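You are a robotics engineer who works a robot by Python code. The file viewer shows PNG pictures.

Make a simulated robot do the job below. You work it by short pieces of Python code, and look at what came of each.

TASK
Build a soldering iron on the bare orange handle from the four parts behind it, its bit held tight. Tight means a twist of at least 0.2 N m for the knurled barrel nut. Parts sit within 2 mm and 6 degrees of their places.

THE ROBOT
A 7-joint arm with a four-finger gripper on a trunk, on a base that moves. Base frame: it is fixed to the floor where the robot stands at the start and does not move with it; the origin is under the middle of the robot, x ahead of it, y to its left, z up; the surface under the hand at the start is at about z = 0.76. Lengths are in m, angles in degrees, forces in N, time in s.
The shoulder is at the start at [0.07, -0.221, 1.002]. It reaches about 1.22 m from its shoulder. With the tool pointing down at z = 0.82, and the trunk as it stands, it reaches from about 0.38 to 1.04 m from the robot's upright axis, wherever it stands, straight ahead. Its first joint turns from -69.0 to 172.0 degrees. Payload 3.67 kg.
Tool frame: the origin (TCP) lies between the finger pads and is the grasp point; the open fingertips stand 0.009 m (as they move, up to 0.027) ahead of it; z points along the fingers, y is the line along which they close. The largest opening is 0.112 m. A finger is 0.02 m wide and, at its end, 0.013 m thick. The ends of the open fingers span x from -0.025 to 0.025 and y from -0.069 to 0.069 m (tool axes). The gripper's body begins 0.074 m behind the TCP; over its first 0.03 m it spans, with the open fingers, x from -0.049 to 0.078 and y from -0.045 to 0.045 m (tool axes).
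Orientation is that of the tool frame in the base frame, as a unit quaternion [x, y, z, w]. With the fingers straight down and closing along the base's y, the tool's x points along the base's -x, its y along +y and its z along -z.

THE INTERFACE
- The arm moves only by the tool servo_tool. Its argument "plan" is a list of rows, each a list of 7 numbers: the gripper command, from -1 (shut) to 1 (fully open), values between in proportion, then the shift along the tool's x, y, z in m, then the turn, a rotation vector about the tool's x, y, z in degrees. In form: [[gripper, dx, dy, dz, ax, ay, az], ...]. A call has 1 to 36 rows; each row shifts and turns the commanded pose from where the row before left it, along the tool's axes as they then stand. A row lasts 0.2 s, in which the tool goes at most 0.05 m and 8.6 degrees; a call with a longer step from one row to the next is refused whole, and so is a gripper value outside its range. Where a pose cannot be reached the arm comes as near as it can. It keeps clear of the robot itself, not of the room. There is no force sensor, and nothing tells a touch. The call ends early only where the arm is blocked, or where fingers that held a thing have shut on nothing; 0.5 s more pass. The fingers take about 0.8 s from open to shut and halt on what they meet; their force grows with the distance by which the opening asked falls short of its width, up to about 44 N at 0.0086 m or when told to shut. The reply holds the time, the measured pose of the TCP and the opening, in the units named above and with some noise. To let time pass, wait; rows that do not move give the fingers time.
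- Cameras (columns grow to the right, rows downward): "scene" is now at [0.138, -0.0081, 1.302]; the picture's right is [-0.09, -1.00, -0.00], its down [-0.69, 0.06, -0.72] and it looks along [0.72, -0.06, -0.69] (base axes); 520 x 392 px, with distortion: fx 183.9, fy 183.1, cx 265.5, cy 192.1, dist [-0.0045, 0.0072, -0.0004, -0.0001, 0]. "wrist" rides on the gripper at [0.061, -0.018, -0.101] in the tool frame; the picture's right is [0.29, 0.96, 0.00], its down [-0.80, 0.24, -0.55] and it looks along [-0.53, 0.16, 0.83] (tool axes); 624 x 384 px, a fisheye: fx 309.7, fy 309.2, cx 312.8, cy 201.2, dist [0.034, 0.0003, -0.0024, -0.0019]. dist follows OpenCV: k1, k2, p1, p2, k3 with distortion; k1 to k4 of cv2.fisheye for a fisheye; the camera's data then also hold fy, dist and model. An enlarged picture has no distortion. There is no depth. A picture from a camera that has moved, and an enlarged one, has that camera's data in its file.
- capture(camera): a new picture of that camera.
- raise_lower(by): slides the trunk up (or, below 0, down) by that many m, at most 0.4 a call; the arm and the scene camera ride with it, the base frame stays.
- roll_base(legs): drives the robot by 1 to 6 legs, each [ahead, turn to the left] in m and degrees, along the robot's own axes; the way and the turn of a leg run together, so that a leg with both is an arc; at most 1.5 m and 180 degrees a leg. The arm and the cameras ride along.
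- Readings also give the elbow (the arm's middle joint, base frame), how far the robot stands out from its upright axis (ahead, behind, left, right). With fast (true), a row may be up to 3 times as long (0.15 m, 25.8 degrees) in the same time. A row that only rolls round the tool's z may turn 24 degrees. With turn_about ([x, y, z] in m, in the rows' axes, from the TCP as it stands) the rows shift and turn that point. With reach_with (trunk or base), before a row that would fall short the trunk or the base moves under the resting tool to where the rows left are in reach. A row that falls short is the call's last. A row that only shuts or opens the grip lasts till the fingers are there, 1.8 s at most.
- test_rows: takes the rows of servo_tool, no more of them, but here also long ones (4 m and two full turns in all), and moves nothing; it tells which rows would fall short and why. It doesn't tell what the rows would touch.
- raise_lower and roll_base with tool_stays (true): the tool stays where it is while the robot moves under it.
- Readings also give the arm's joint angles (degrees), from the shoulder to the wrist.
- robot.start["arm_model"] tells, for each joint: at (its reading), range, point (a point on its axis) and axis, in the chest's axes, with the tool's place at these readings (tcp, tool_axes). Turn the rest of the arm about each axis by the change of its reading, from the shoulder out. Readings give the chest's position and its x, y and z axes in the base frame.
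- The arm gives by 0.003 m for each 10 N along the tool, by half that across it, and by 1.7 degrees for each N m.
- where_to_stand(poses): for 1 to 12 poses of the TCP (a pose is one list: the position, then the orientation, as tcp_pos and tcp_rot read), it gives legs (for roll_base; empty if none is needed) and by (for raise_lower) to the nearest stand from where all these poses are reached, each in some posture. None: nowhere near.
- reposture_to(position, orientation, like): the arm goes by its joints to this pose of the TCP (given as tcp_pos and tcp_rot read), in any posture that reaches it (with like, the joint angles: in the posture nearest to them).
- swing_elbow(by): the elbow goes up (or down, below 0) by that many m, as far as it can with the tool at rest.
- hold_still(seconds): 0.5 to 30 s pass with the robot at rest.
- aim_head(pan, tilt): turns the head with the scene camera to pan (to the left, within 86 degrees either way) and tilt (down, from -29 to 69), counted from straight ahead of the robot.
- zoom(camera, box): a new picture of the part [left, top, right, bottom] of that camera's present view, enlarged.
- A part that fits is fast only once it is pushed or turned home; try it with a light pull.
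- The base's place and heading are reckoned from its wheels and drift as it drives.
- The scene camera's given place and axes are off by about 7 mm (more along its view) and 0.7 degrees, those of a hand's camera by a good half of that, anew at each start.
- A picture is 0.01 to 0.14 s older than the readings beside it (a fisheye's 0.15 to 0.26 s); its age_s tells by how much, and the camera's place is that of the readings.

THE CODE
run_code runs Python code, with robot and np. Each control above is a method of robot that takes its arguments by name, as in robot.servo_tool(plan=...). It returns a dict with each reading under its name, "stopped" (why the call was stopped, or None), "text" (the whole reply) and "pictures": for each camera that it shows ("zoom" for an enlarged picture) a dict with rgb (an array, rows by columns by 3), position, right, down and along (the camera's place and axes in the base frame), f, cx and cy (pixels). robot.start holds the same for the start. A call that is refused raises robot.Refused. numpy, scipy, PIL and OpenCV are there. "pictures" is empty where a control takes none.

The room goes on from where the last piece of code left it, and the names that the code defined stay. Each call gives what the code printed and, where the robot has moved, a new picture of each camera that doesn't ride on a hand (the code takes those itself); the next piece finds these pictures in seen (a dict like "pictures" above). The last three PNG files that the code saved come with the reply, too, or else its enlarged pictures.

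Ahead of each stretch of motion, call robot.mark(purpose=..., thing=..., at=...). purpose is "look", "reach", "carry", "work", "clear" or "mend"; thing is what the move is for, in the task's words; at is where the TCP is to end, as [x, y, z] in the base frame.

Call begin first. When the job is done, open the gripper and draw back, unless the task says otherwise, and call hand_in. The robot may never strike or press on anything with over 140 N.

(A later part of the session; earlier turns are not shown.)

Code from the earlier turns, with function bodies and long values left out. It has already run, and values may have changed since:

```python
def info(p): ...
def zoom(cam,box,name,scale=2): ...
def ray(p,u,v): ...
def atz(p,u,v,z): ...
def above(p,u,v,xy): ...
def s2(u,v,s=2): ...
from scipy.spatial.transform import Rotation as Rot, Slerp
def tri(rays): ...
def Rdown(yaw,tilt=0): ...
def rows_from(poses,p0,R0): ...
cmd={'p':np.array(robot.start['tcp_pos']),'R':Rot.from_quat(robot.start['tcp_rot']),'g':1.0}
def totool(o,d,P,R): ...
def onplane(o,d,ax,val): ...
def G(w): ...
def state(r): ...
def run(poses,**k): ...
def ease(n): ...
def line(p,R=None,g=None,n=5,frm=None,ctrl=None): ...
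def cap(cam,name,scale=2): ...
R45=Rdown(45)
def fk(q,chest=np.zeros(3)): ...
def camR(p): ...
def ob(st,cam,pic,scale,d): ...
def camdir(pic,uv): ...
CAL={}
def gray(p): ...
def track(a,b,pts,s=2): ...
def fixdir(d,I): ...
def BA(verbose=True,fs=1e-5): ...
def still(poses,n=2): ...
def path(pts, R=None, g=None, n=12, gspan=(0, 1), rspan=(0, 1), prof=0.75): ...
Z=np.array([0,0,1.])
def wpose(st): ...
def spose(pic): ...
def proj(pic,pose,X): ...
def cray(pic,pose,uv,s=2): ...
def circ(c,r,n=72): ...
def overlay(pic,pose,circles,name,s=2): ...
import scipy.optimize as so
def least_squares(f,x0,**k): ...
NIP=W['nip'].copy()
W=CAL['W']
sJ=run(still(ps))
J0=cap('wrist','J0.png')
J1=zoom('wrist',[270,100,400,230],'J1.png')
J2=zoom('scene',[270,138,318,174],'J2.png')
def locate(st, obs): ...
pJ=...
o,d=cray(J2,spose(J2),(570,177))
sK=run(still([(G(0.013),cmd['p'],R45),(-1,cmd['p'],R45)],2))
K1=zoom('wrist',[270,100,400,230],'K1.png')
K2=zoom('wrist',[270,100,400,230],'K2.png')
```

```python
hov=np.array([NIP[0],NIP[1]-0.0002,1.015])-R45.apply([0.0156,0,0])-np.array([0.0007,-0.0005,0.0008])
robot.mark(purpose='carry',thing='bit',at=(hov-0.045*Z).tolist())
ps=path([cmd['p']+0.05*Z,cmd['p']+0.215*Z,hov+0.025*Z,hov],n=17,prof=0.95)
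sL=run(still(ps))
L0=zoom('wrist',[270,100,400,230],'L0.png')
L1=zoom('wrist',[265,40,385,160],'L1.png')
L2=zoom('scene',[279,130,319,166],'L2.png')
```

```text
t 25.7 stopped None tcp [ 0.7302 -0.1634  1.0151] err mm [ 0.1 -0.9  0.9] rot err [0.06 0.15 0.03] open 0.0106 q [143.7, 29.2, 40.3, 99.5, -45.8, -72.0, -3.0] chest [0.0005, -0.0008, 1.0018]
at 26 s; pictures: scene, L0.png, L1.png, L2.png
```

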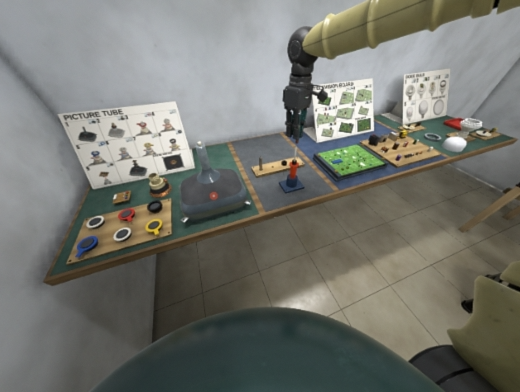

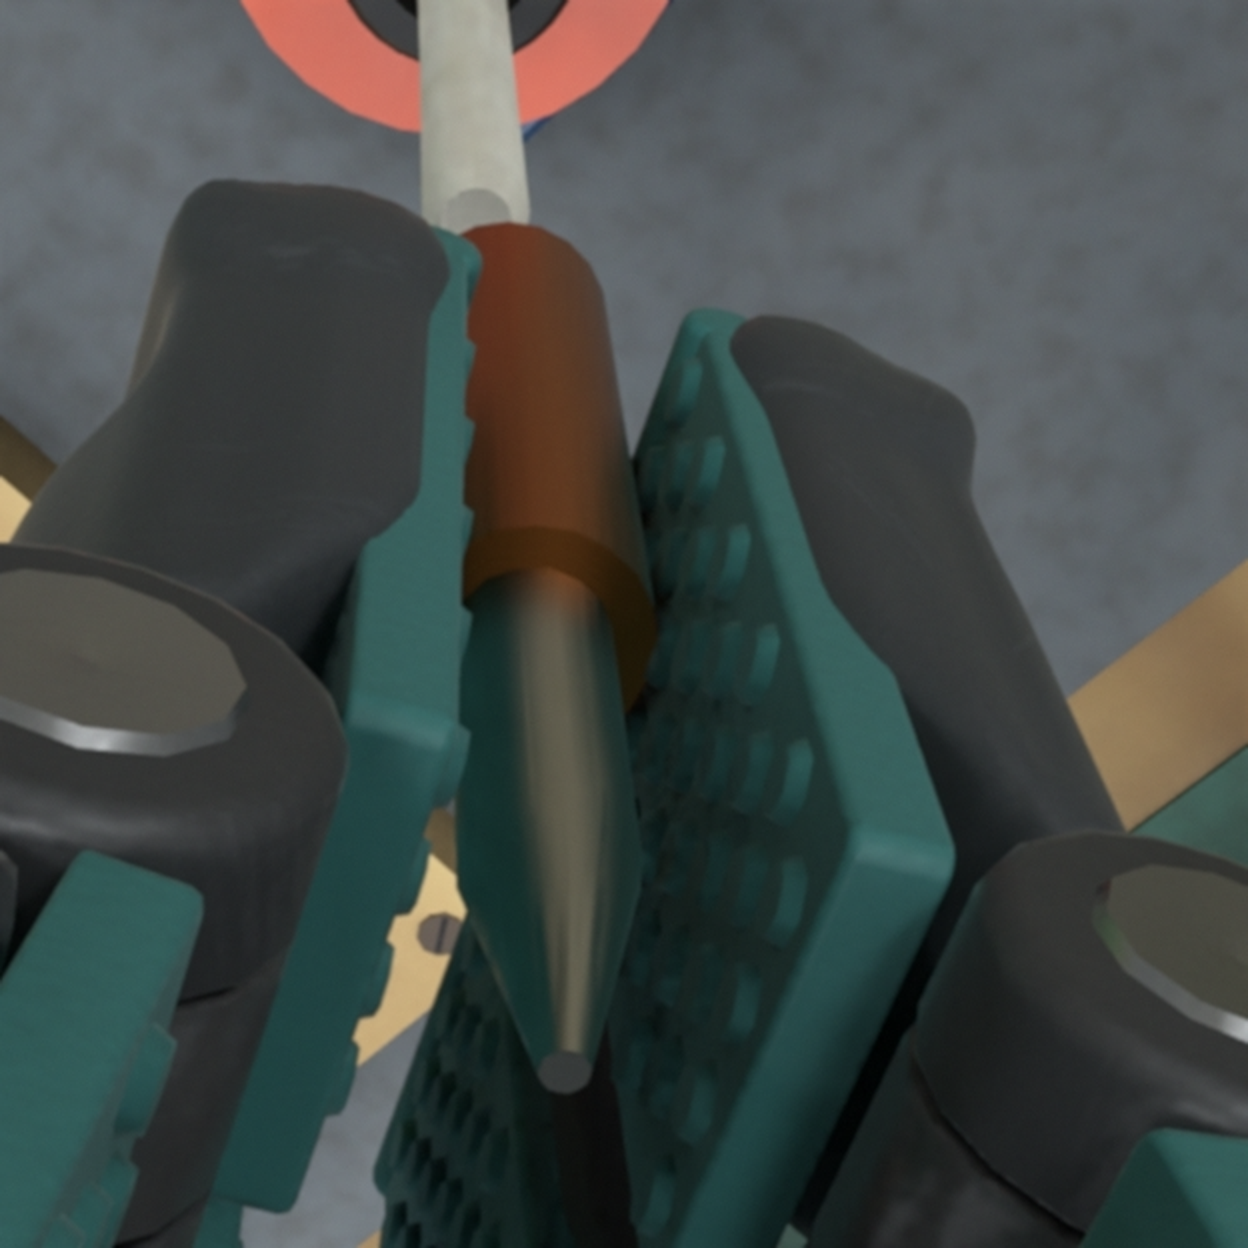

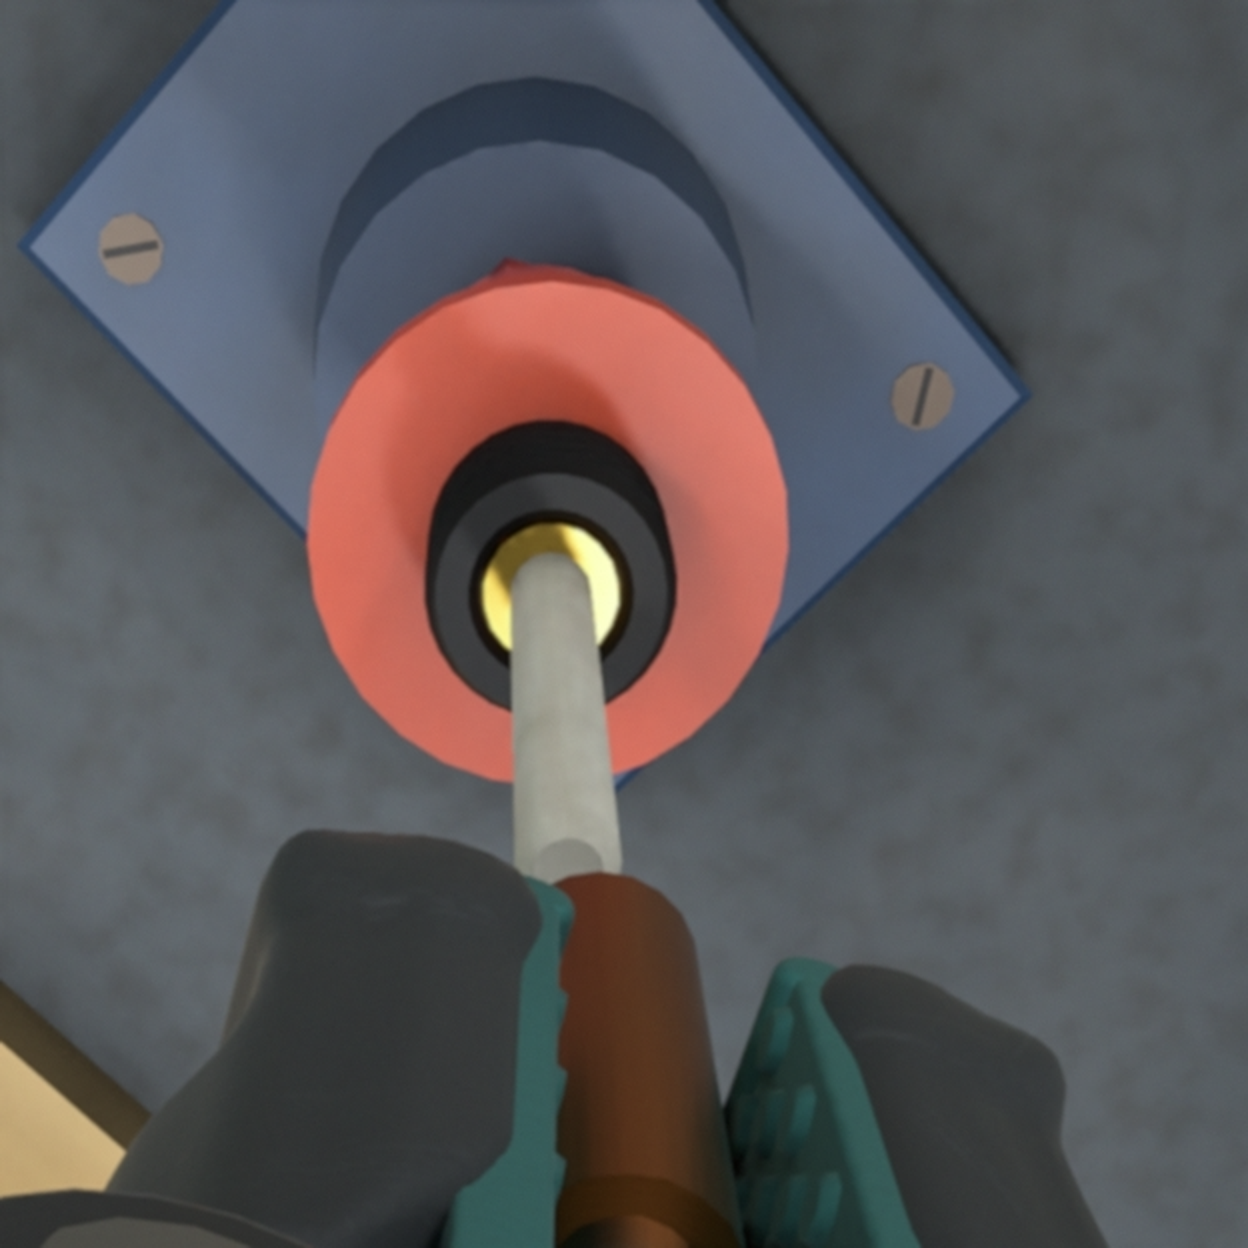

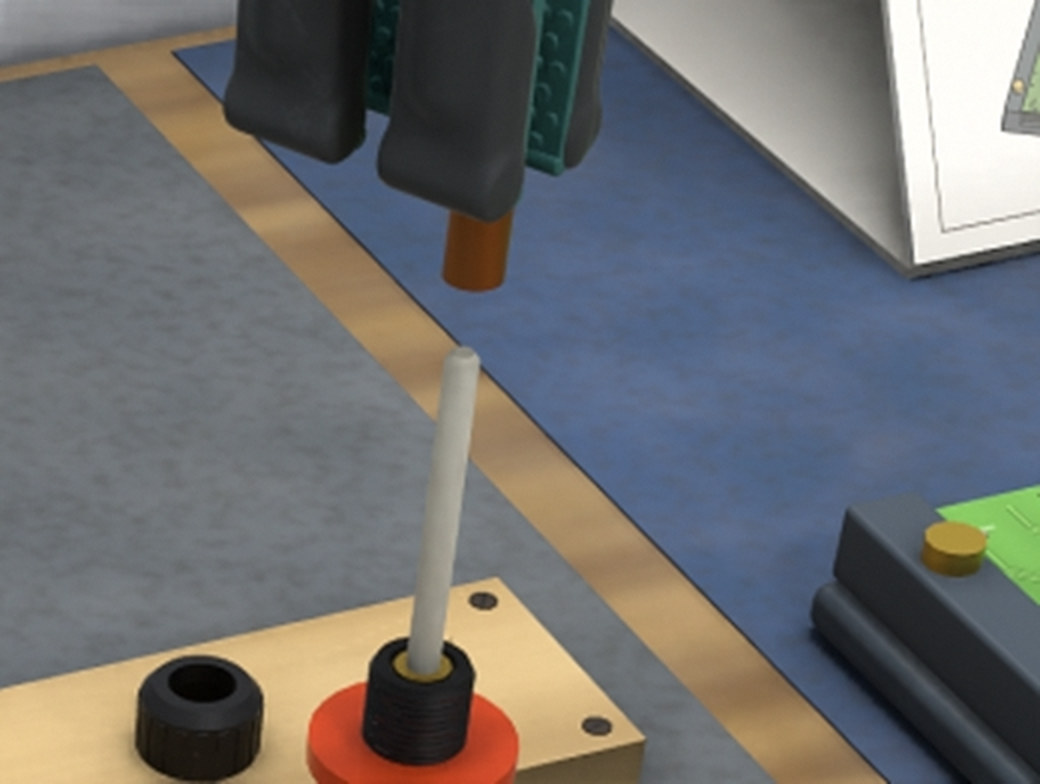

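```python
W['sBR']=W['sBL']+W['sFR']-W['sFL']
pL=locate(sL,[(L1,(131,249),'sBR'),(L1,(923,397),'sFL'),(L1,(551,593),'nip'),(L0,(441,934),'bFL')])
ht,e=tri([cray(L1,wpose(pL),(568,872)),cray(L2,spose(L2),(463,353))]);print('heater top',ht,e)
bb,e=tri([cray(L0,wpose(pL),(509,322)),cray(L2,spose(L2),(474,276))]);print('bit bottom',bb,e,pL[1].inv().apply(bb-pL[0]))
print('plug',tri([cray(L1,wpose(pL),(551,593)),cray(L2,spose(L2),(423,666))]))
print('screw',(proj(L2,spose(L2),W['bFR'])+.5)*2-.5)
cs=[(ht,0.0019),(bb,0.005),(NIP,0.005)]
overlay(L0,wpose(pL),cs,'o1.png');overlay(L2,spose(L2),cs,'o2.png')
print(ht-bb)
```

```text
located [ 0.7301 -0.1621  1.0153] vs cmd [-0.04  0.41  1.08] [0.09 0.22 0.14] cost 2.9
heater top [ 0.7198 -0.174   0.9616] [0.0002, 0.0002]
bit bottom [ 0.7185 -0.1735  0.9768] [0.0005, 0.0005] [ 0.0162 -0.      0.0386]
plug (array([ 0.7197, -0.1741,  0.899 ]), [0.0002, 0.0002])
screw [[595.951  725.4271]]
[ 0.0013 -0.0005 -0.0152]
at 26 s; pictures: o1.png, o2.png
```

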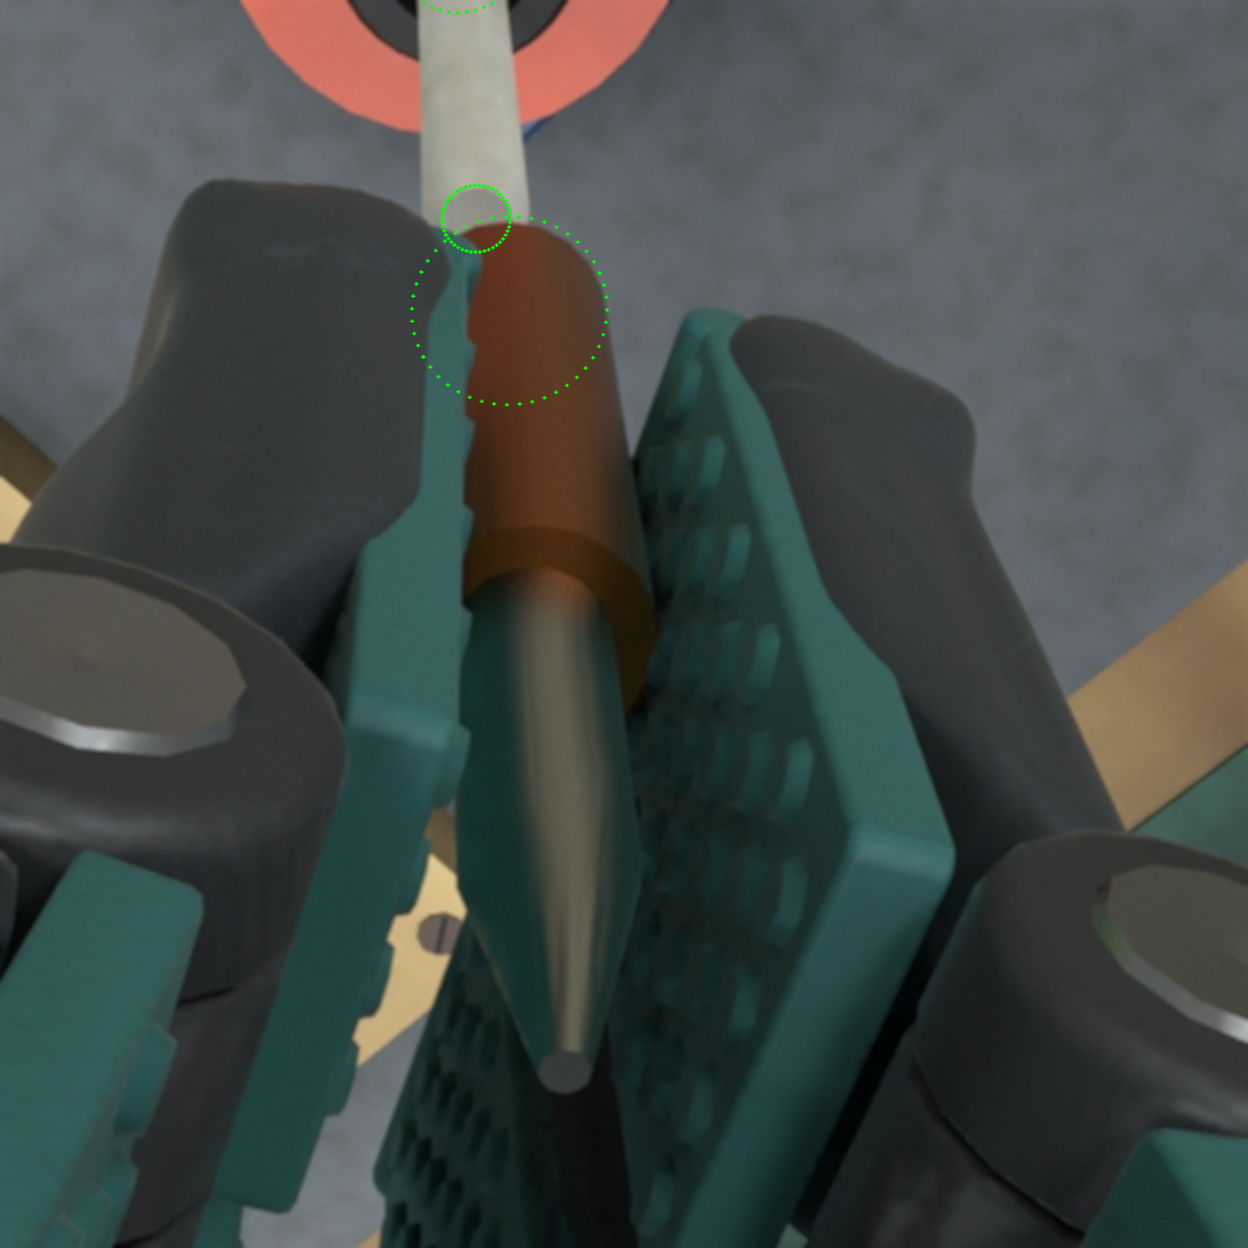

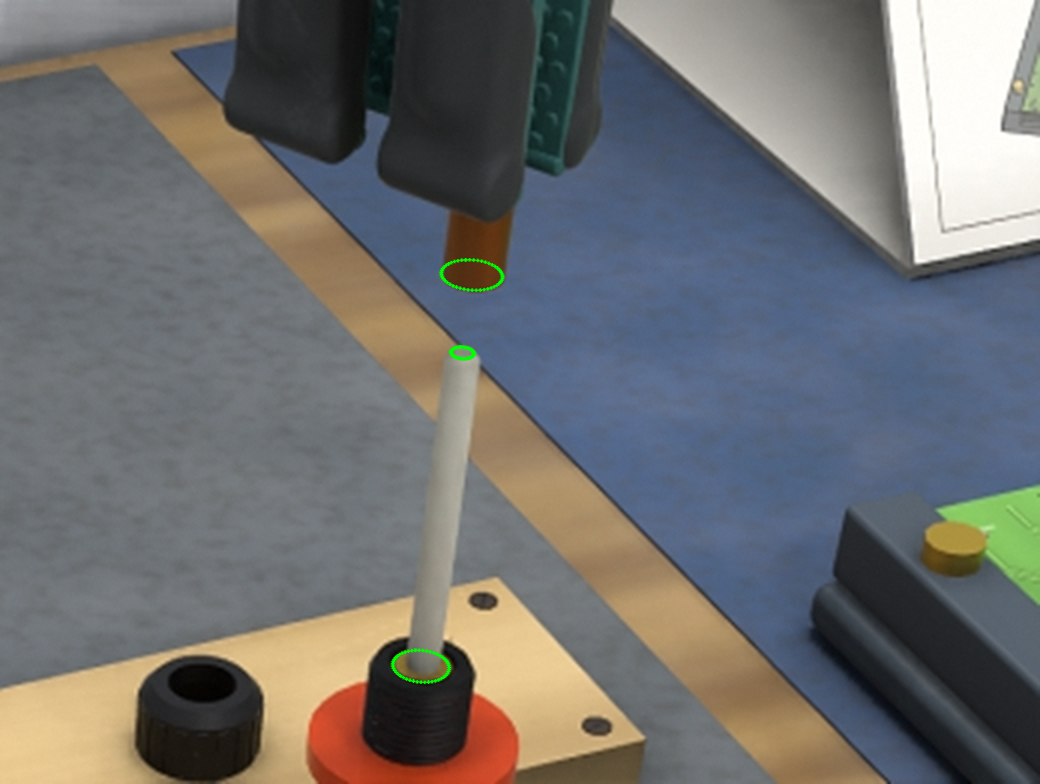

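```python
p0=cmd['p']+np.array([0.00125,-0.00045,0])
sM=run([(-1,p0-h*Z,R45) for h in (0.003,0.008,0.013,0.017,0.0205)])
if (sM['p']-cmd['p'])[2]<0.003:
    sM=run(still([(-1,p0-h*Z,R45) for h in (0.025,0.031,0.037,0.042,0.045)]))
M0=zoom('wrist',[270,100,400,230],'M0.png')
M1=zoom('wrist',[255,40,385,170],'M1.png')
M2=zoom('scene',[279,130,319,166],'M2.png')
```

```text
t 27.0 stopped None tcp [ 0.7306 -0.1623  0.9937] err mm [-0.8  0.6  0. ] rot err [0.11 0.04 0.03] open 0.0106 q [142.8, 29.0, 39.5, 100.2, -46.5, -70.1, -2.7] chest [0.0006, -0.0008, 1.0018]
t 28.5 stopped None tcp [ 0.7298 -0.1642  0.9702] err mm [-1.6 -1.3  1. ] rot err [-0.04  0.11  0.03] open 0.0106 q [141.6, 29.1, 38.9, 101.5, -47.7, -68.0, -1.8] chest [-0.0004, -0.0001, 1.0023]
at 29 s; pictures: scene, M0.png, M1.png, M2.png
```

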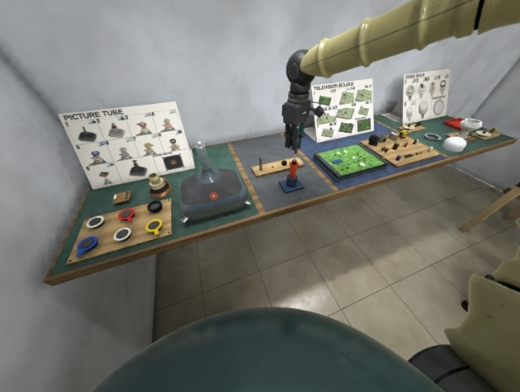

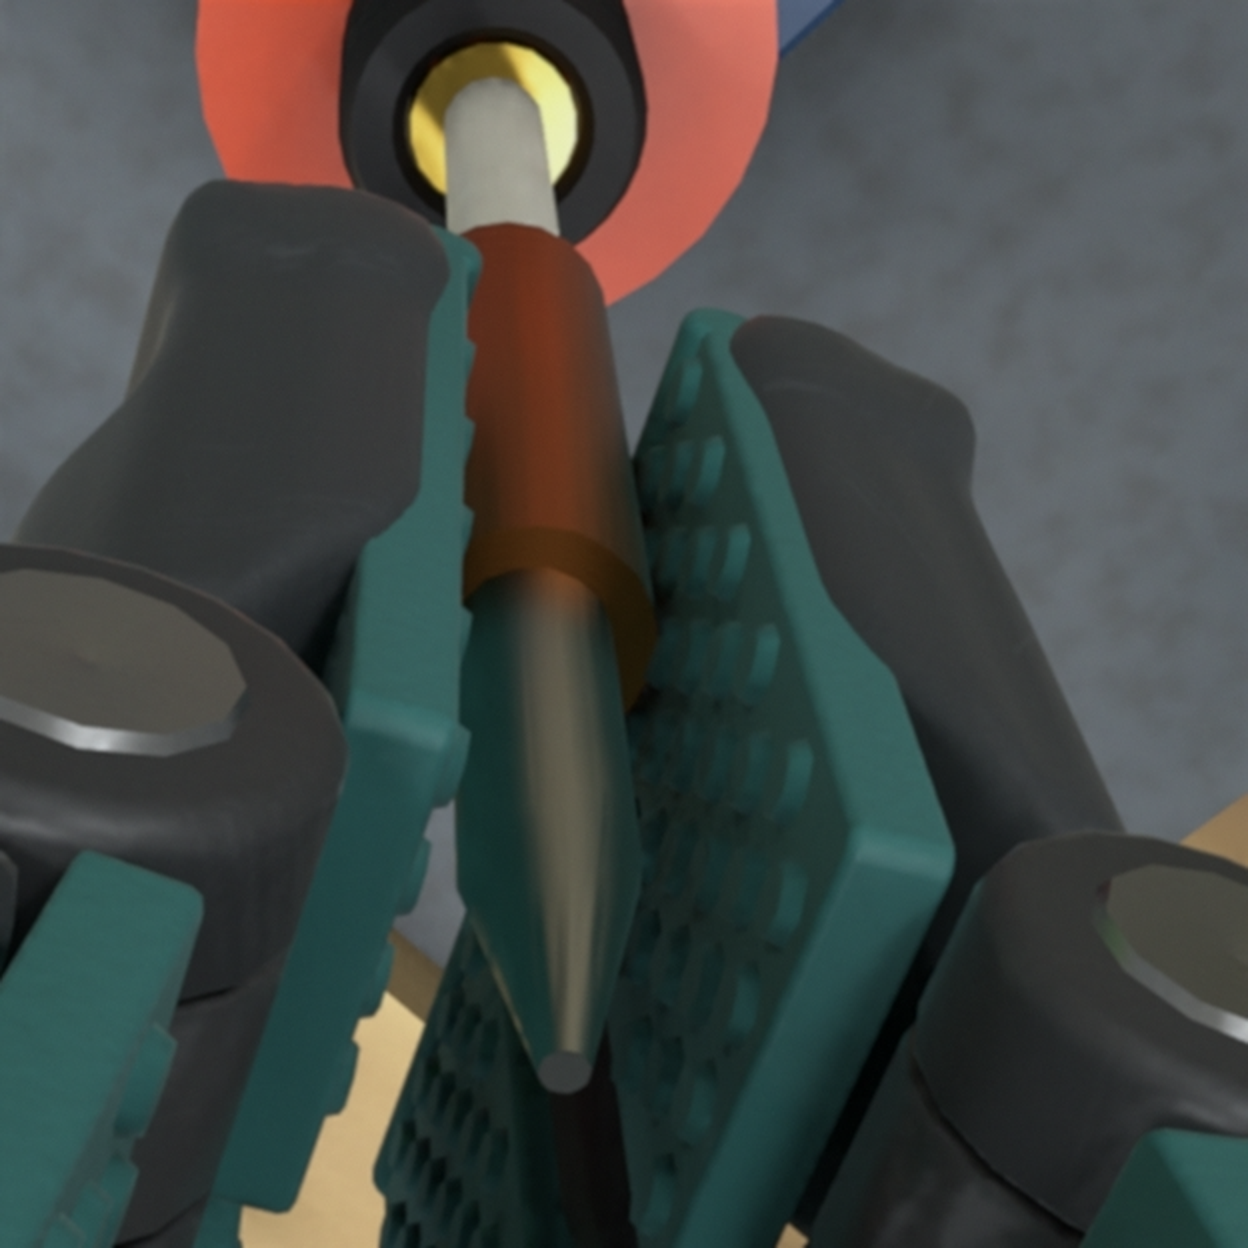

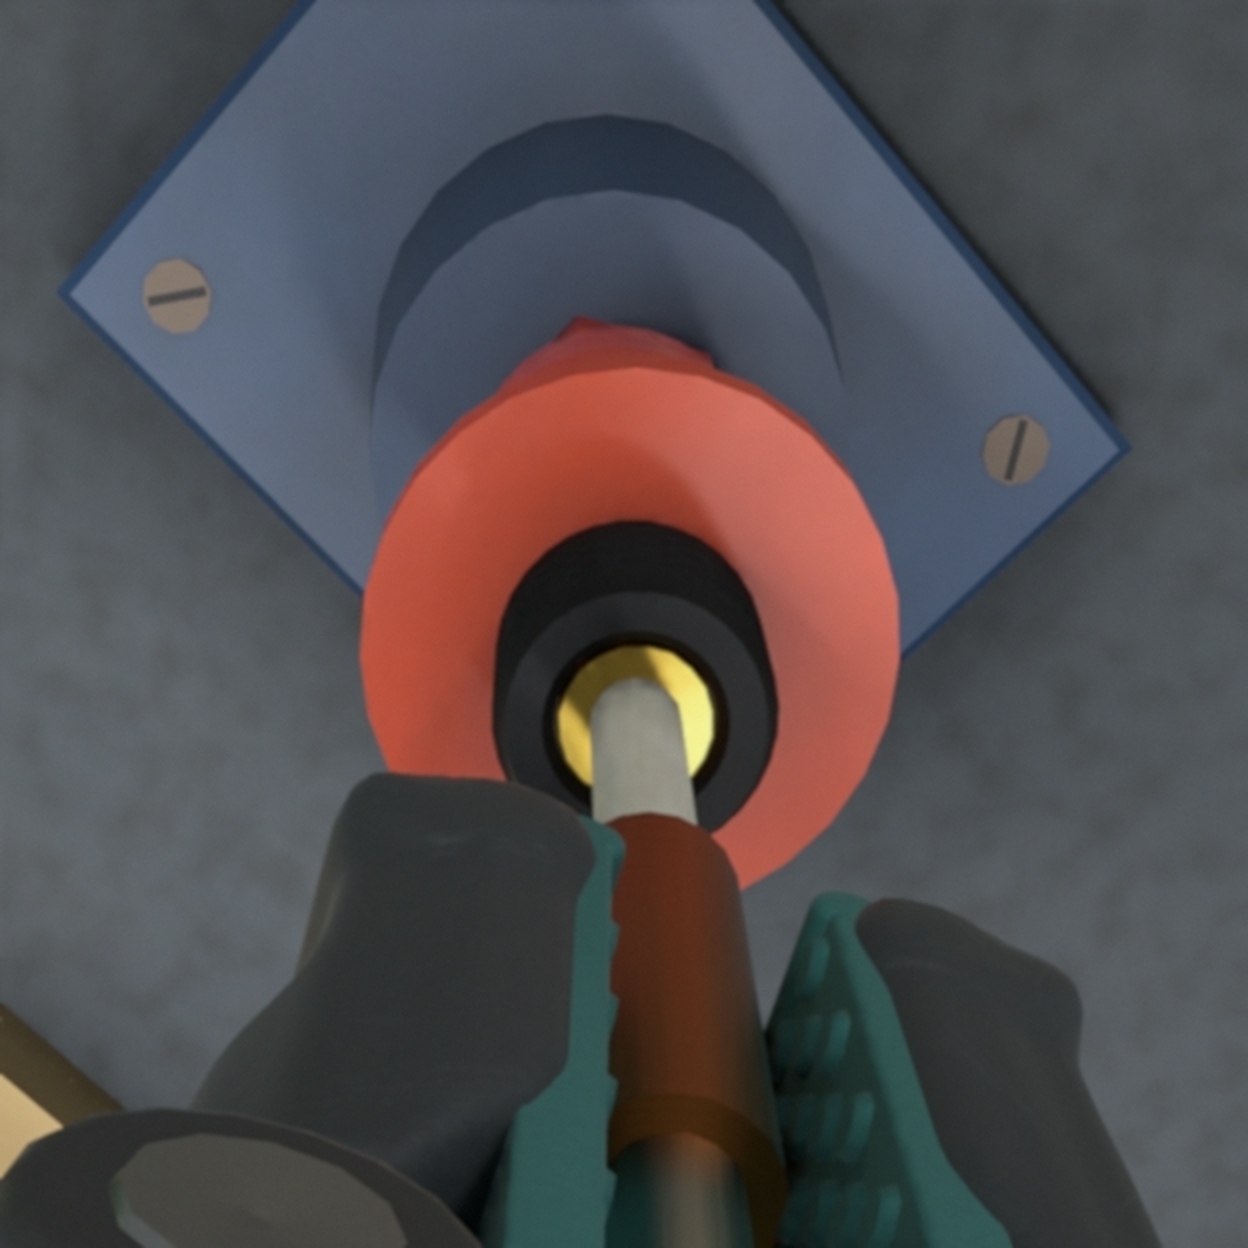

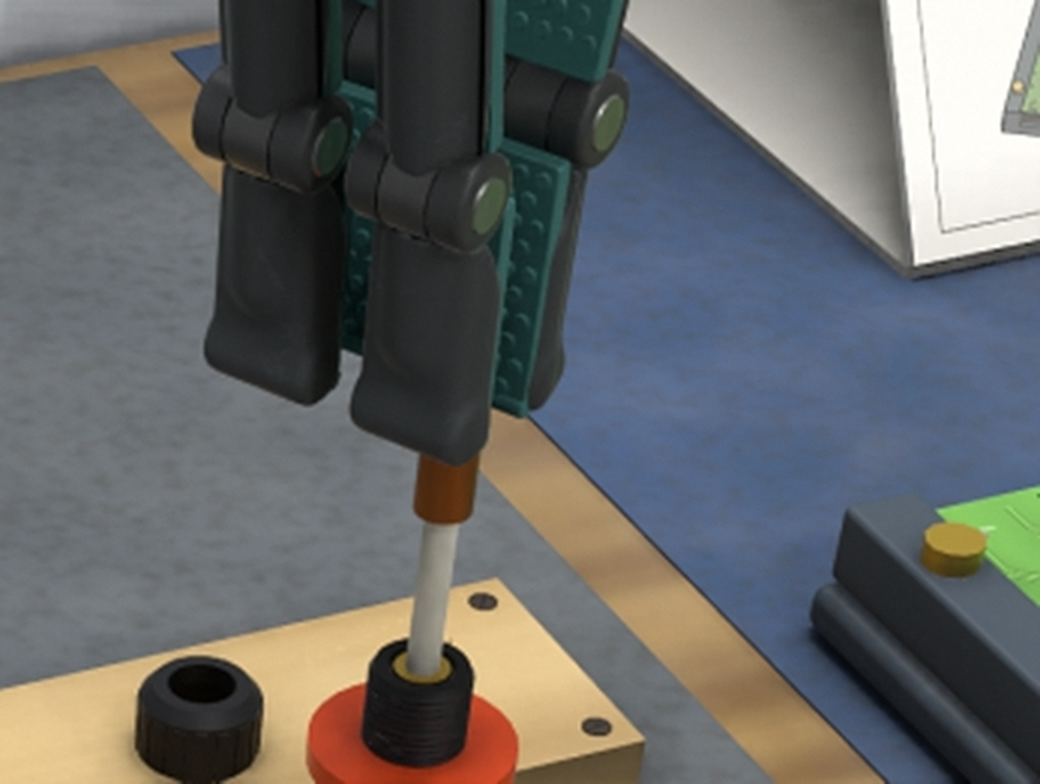

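```python
pM=locate(sM,[(M1,(177,296),'sBR'),(M1,(1016,450),'sFL'),(M1,(636,722),'nip')])
robot.mark(purpose='work',thing='bit',at=cmd['p'].tolist())
pbit=cmd['p'].copy()
sN=run(still([(-1,pbit-h*Z,R45) for h in (0.0025,0.005)]))
N1=zoom('wrist',[255,40,385,170],'N1.png')
N2=zoom('scene',[279,130,319,166],'N2.png')
print(track(M1,N1,[(177,296),(1016,450),(636,660),(650,820)]),track(M2,N2,[(445,520),(423,666),(596,726),(607,122)]))
```

```text
located [ 0.7312 -0.1626  0.9702] vs cmd [-0.22  0.29  0.99] [0.05 0.22 0.05] cost 5.2
t 29.4 stopped None tcp [ 0.7317 -0.1636  0.9705] err mm [ 0.3 -0.7  6.3] rot err [-0.19  0.17  0.03] open 0.0106 q [141.5, 28.9, 38.9, 101.2, -47.6, -68.1, -2.0] chest [0.0008, -0.0003, 1.0022]
[[ 2.8739  0.3758]
 [ 2.7836  0.5808]
 [ 0.9283 -0.3456]
 [-0.0334  0.1785]] [[-0.2184 -0.3346]
 [-0.1265 -0.1975]
 [ 0.0422  0.6245]
 [-0.7544 -0.1345]]
at 29 s; pictures: scene, N1.png, N2.png
```

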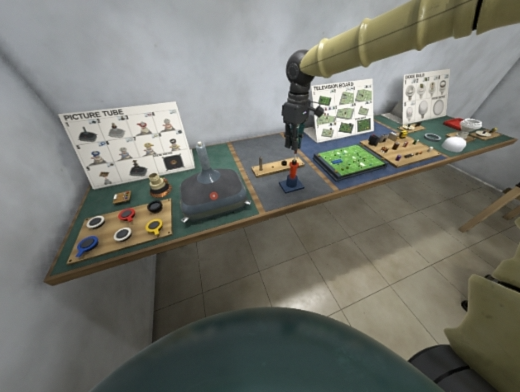

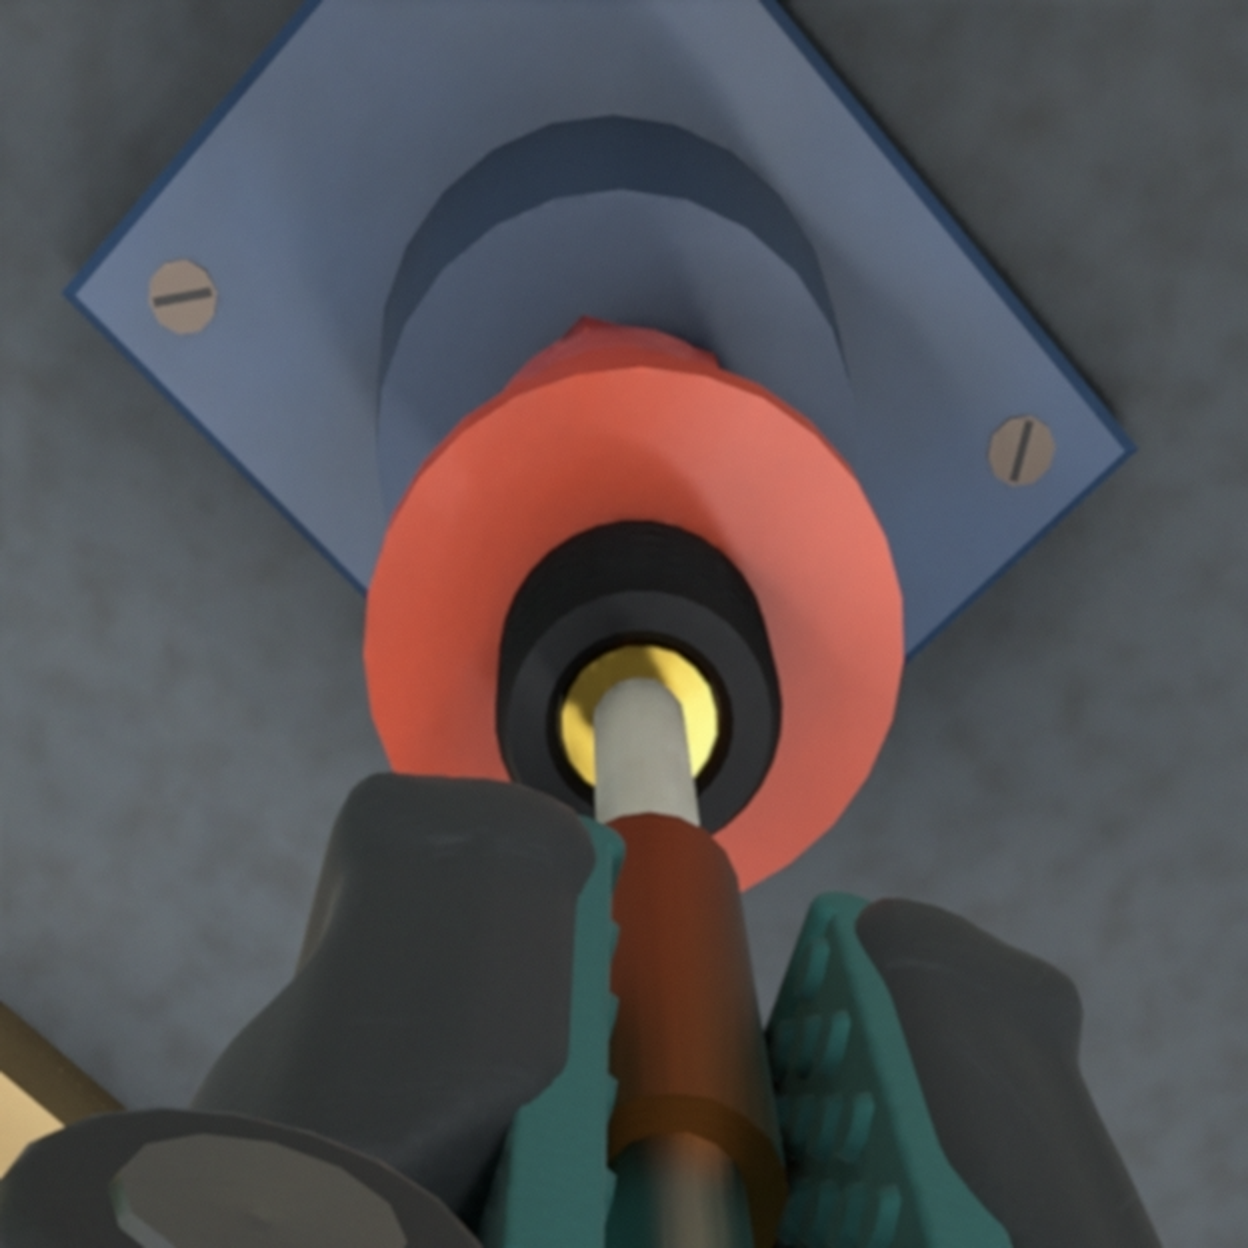

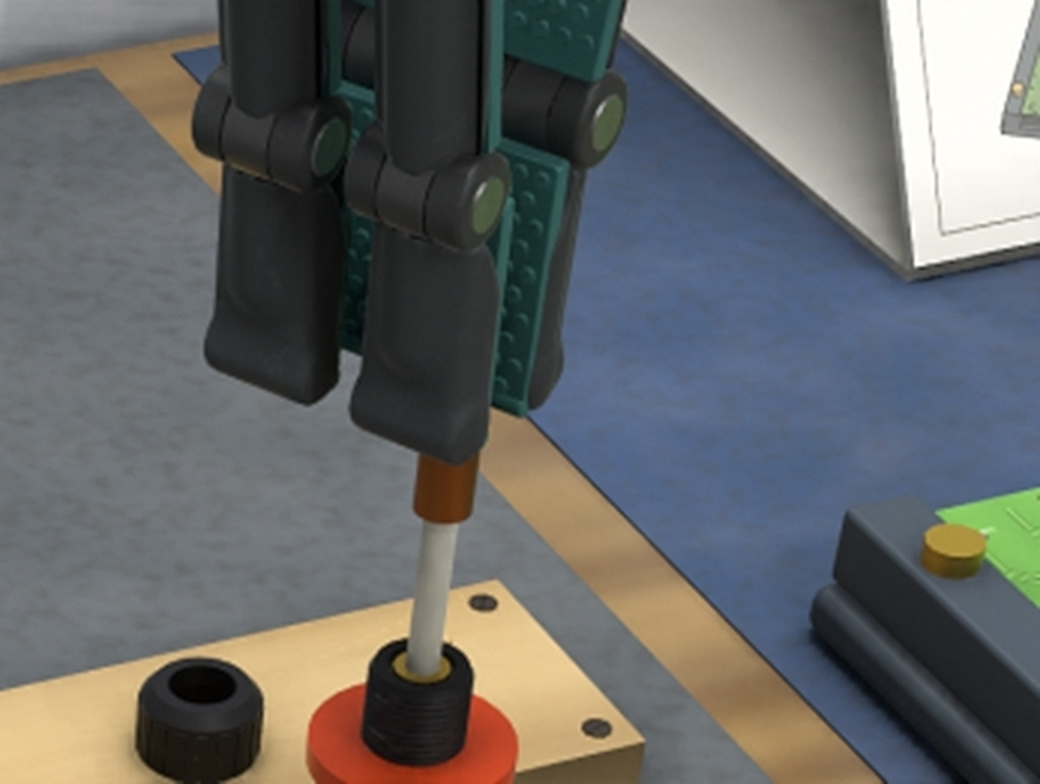

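```python
robot.mark(purpose='clear',thing='bit',at=pbit.tolist())
sO=run([(-1,pbit-0.0005*Z,R45),(G(0.032),pbit-0.0005*Z,R45)])
SLV=W['slv']
tgt=np.array([SLV[0],SLV[1],0.850])-R45.apply([0.0155,0,0])
t=tgt-np.array([-0.0002,0.0,0.0008])
robot.mark(purpose='reach',thing='metal sleeve (barrel)',at=tgt.tolist())
ps=path([cmd['p']+[0.035,0.035,0.012],t+0.12*Z,t+0.04*Z,t],n=12,prof=0.9)
sP=run(still(ps))
P0w=cap('wrist','P0.png')
P1=zoom('wrist',[265,80,395,210],'P1.png')
P2=zoom('scene',[245,128,313,179],'P2.png')
```

```text
t 30.4 stopped None tcp [ 0.7322 -0.1634  0.9696] err mm [ 0.8 -0.5  0.9] rot err [-0.19  0.17  0.03] open 0.0318 q [141.5, 28.9, 38.8, 101.3, -47.6, -68.0, -2.0] chest [0.0003, -0.0004, 1.0021]
t 33.4 stopped None tcp [ 0.8383 -0.0383  0.8501] err mm [-1.9 -0.6  0.9] rot err [-0.15  0.06  0.03] open 0.0318 q [124.8, 13.6, 41.3, 83.7, -46.7, -62.4, -1.2] chest [0.0004, -0.0003, 1.0026]
at 33 s; pictures: scene, P0.png, P1.png, P2.png
```

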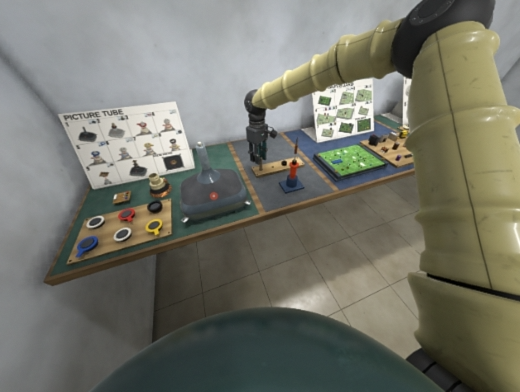

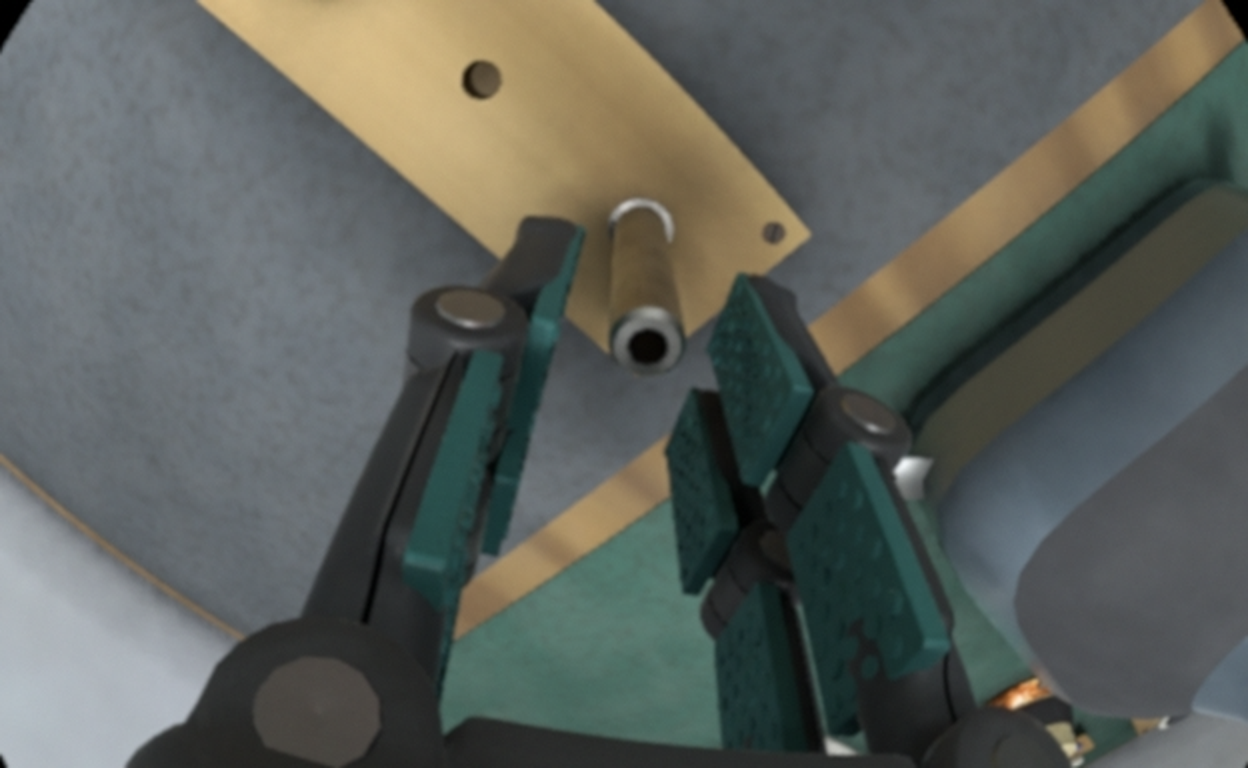

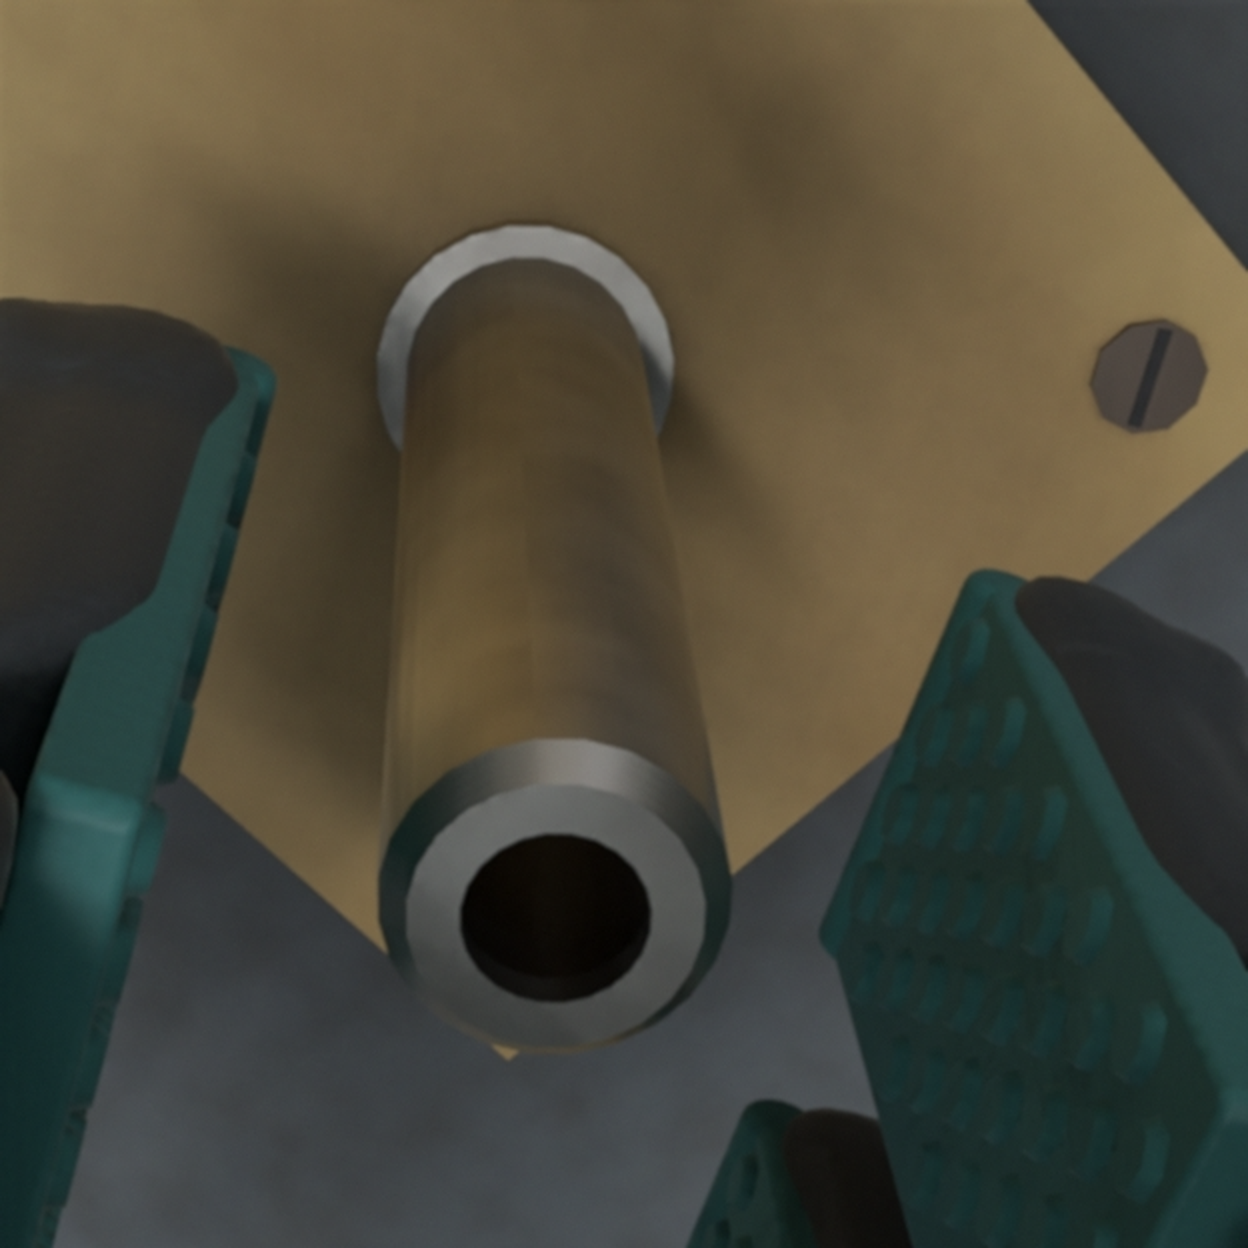

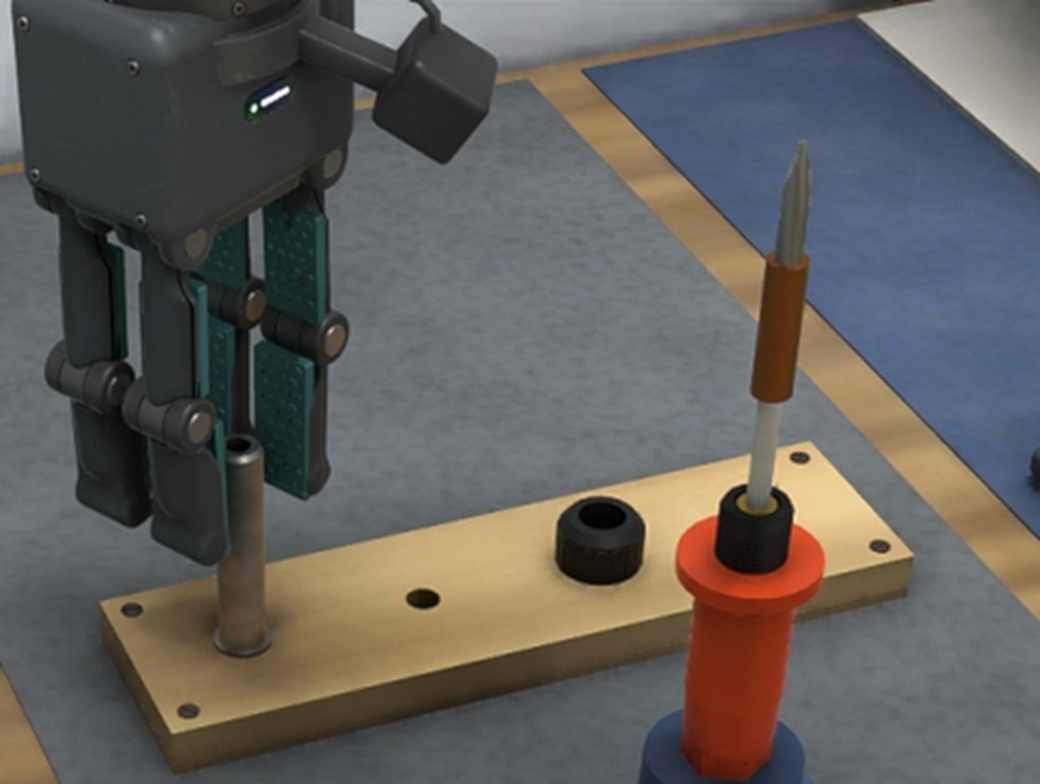

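```python
pP=locate(sP,[(P1,(556,919),'slv'),(P1,(1149,376),'bFL'),(P1,(526,370),np.array([SLV[0],SLV[1],0.7828])),(P1,(509,1061),'cBL'),(P0w,(481,79),np.array([0.846,-0.1067,0.7813]))])
sl=pP[1].inv().apply(SLV-pP[0]);print(sl)
o,d=cray(P2,spose(P2),(803,142));print('bit tip',onplane(o,d,0,NIP[0]))
if abs(sl[1])<0.0015 and abs(sl[0]-0.015)<0.003:
    p1=cmd['p']+R45.apply([0,sl[1],0])
    sQ=run(still([(G(0.022),p1,R45),(G(0.017),p1,R45),(-1,p1,R45)],3))
    Q1=zoom('wrist',[265,80,395,210],'Q1.png')
    if 0.011<sQ['open']<0.016:
        hov=np.array([NIP[0],NIP[1]-0.0002,1.078])-R45.apply([sl[0],0,0])-np.array([0.0,0.0003,0.001])
        robot.mark(purpose='carry',thing='metal sleeve (barrel)',at=(hov-0.109*Z).tolist())
        ps=path([cmd['p']+0.05*Z,cmd['p']+0.25*Z,hov+0.025*Z,hov],n=16,prof=0.95)
        sR_=run(still(ps))
        R1=zoom('wrist',[265,80,395,210],'R1.png',scale=1)
        R3=zoom('wrist',[265,20,385,140],'R3.png')
        R2=zoom('scene',[279,122,335,166],'R2.png')
```

```text
located [ 0.8389 -0.038   0.8494] vs cmd [-1.3  -0.28  0.18] [-0.18 -0.05 -0.08] cost 6.4
[ 0.0145 -0.0006 -0.003 ]
bit tip [ 0.7198 -0.1738  0.9978]
t 35.4 stopped None tcp [ 0.8408 -0.0392  0.8483] err mm [ 0.2 -1.  -0.9] rot err [-0.15  0.06  0.03] open 0.0141 q [124.7, 13.6, 41.3, 83.6, -46.6, -62.5, -1.3] chest [0.0003, -0.0003, 1.0026]
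t 39.1 stopped None tcp [ 0.7295 -0.163   1.0782] err mm [-0.6  1.   1.2] rot err [-0.04  0.11  0.03] open 0.0141 q [146.1, 29.2, 42.5, 95.7, -43.7, -78.0, -4.4] chest [0.0002, -0.0004, 1.0023]
at 39 s; pictures: scene, R1.png, R3.png, R2.png
```

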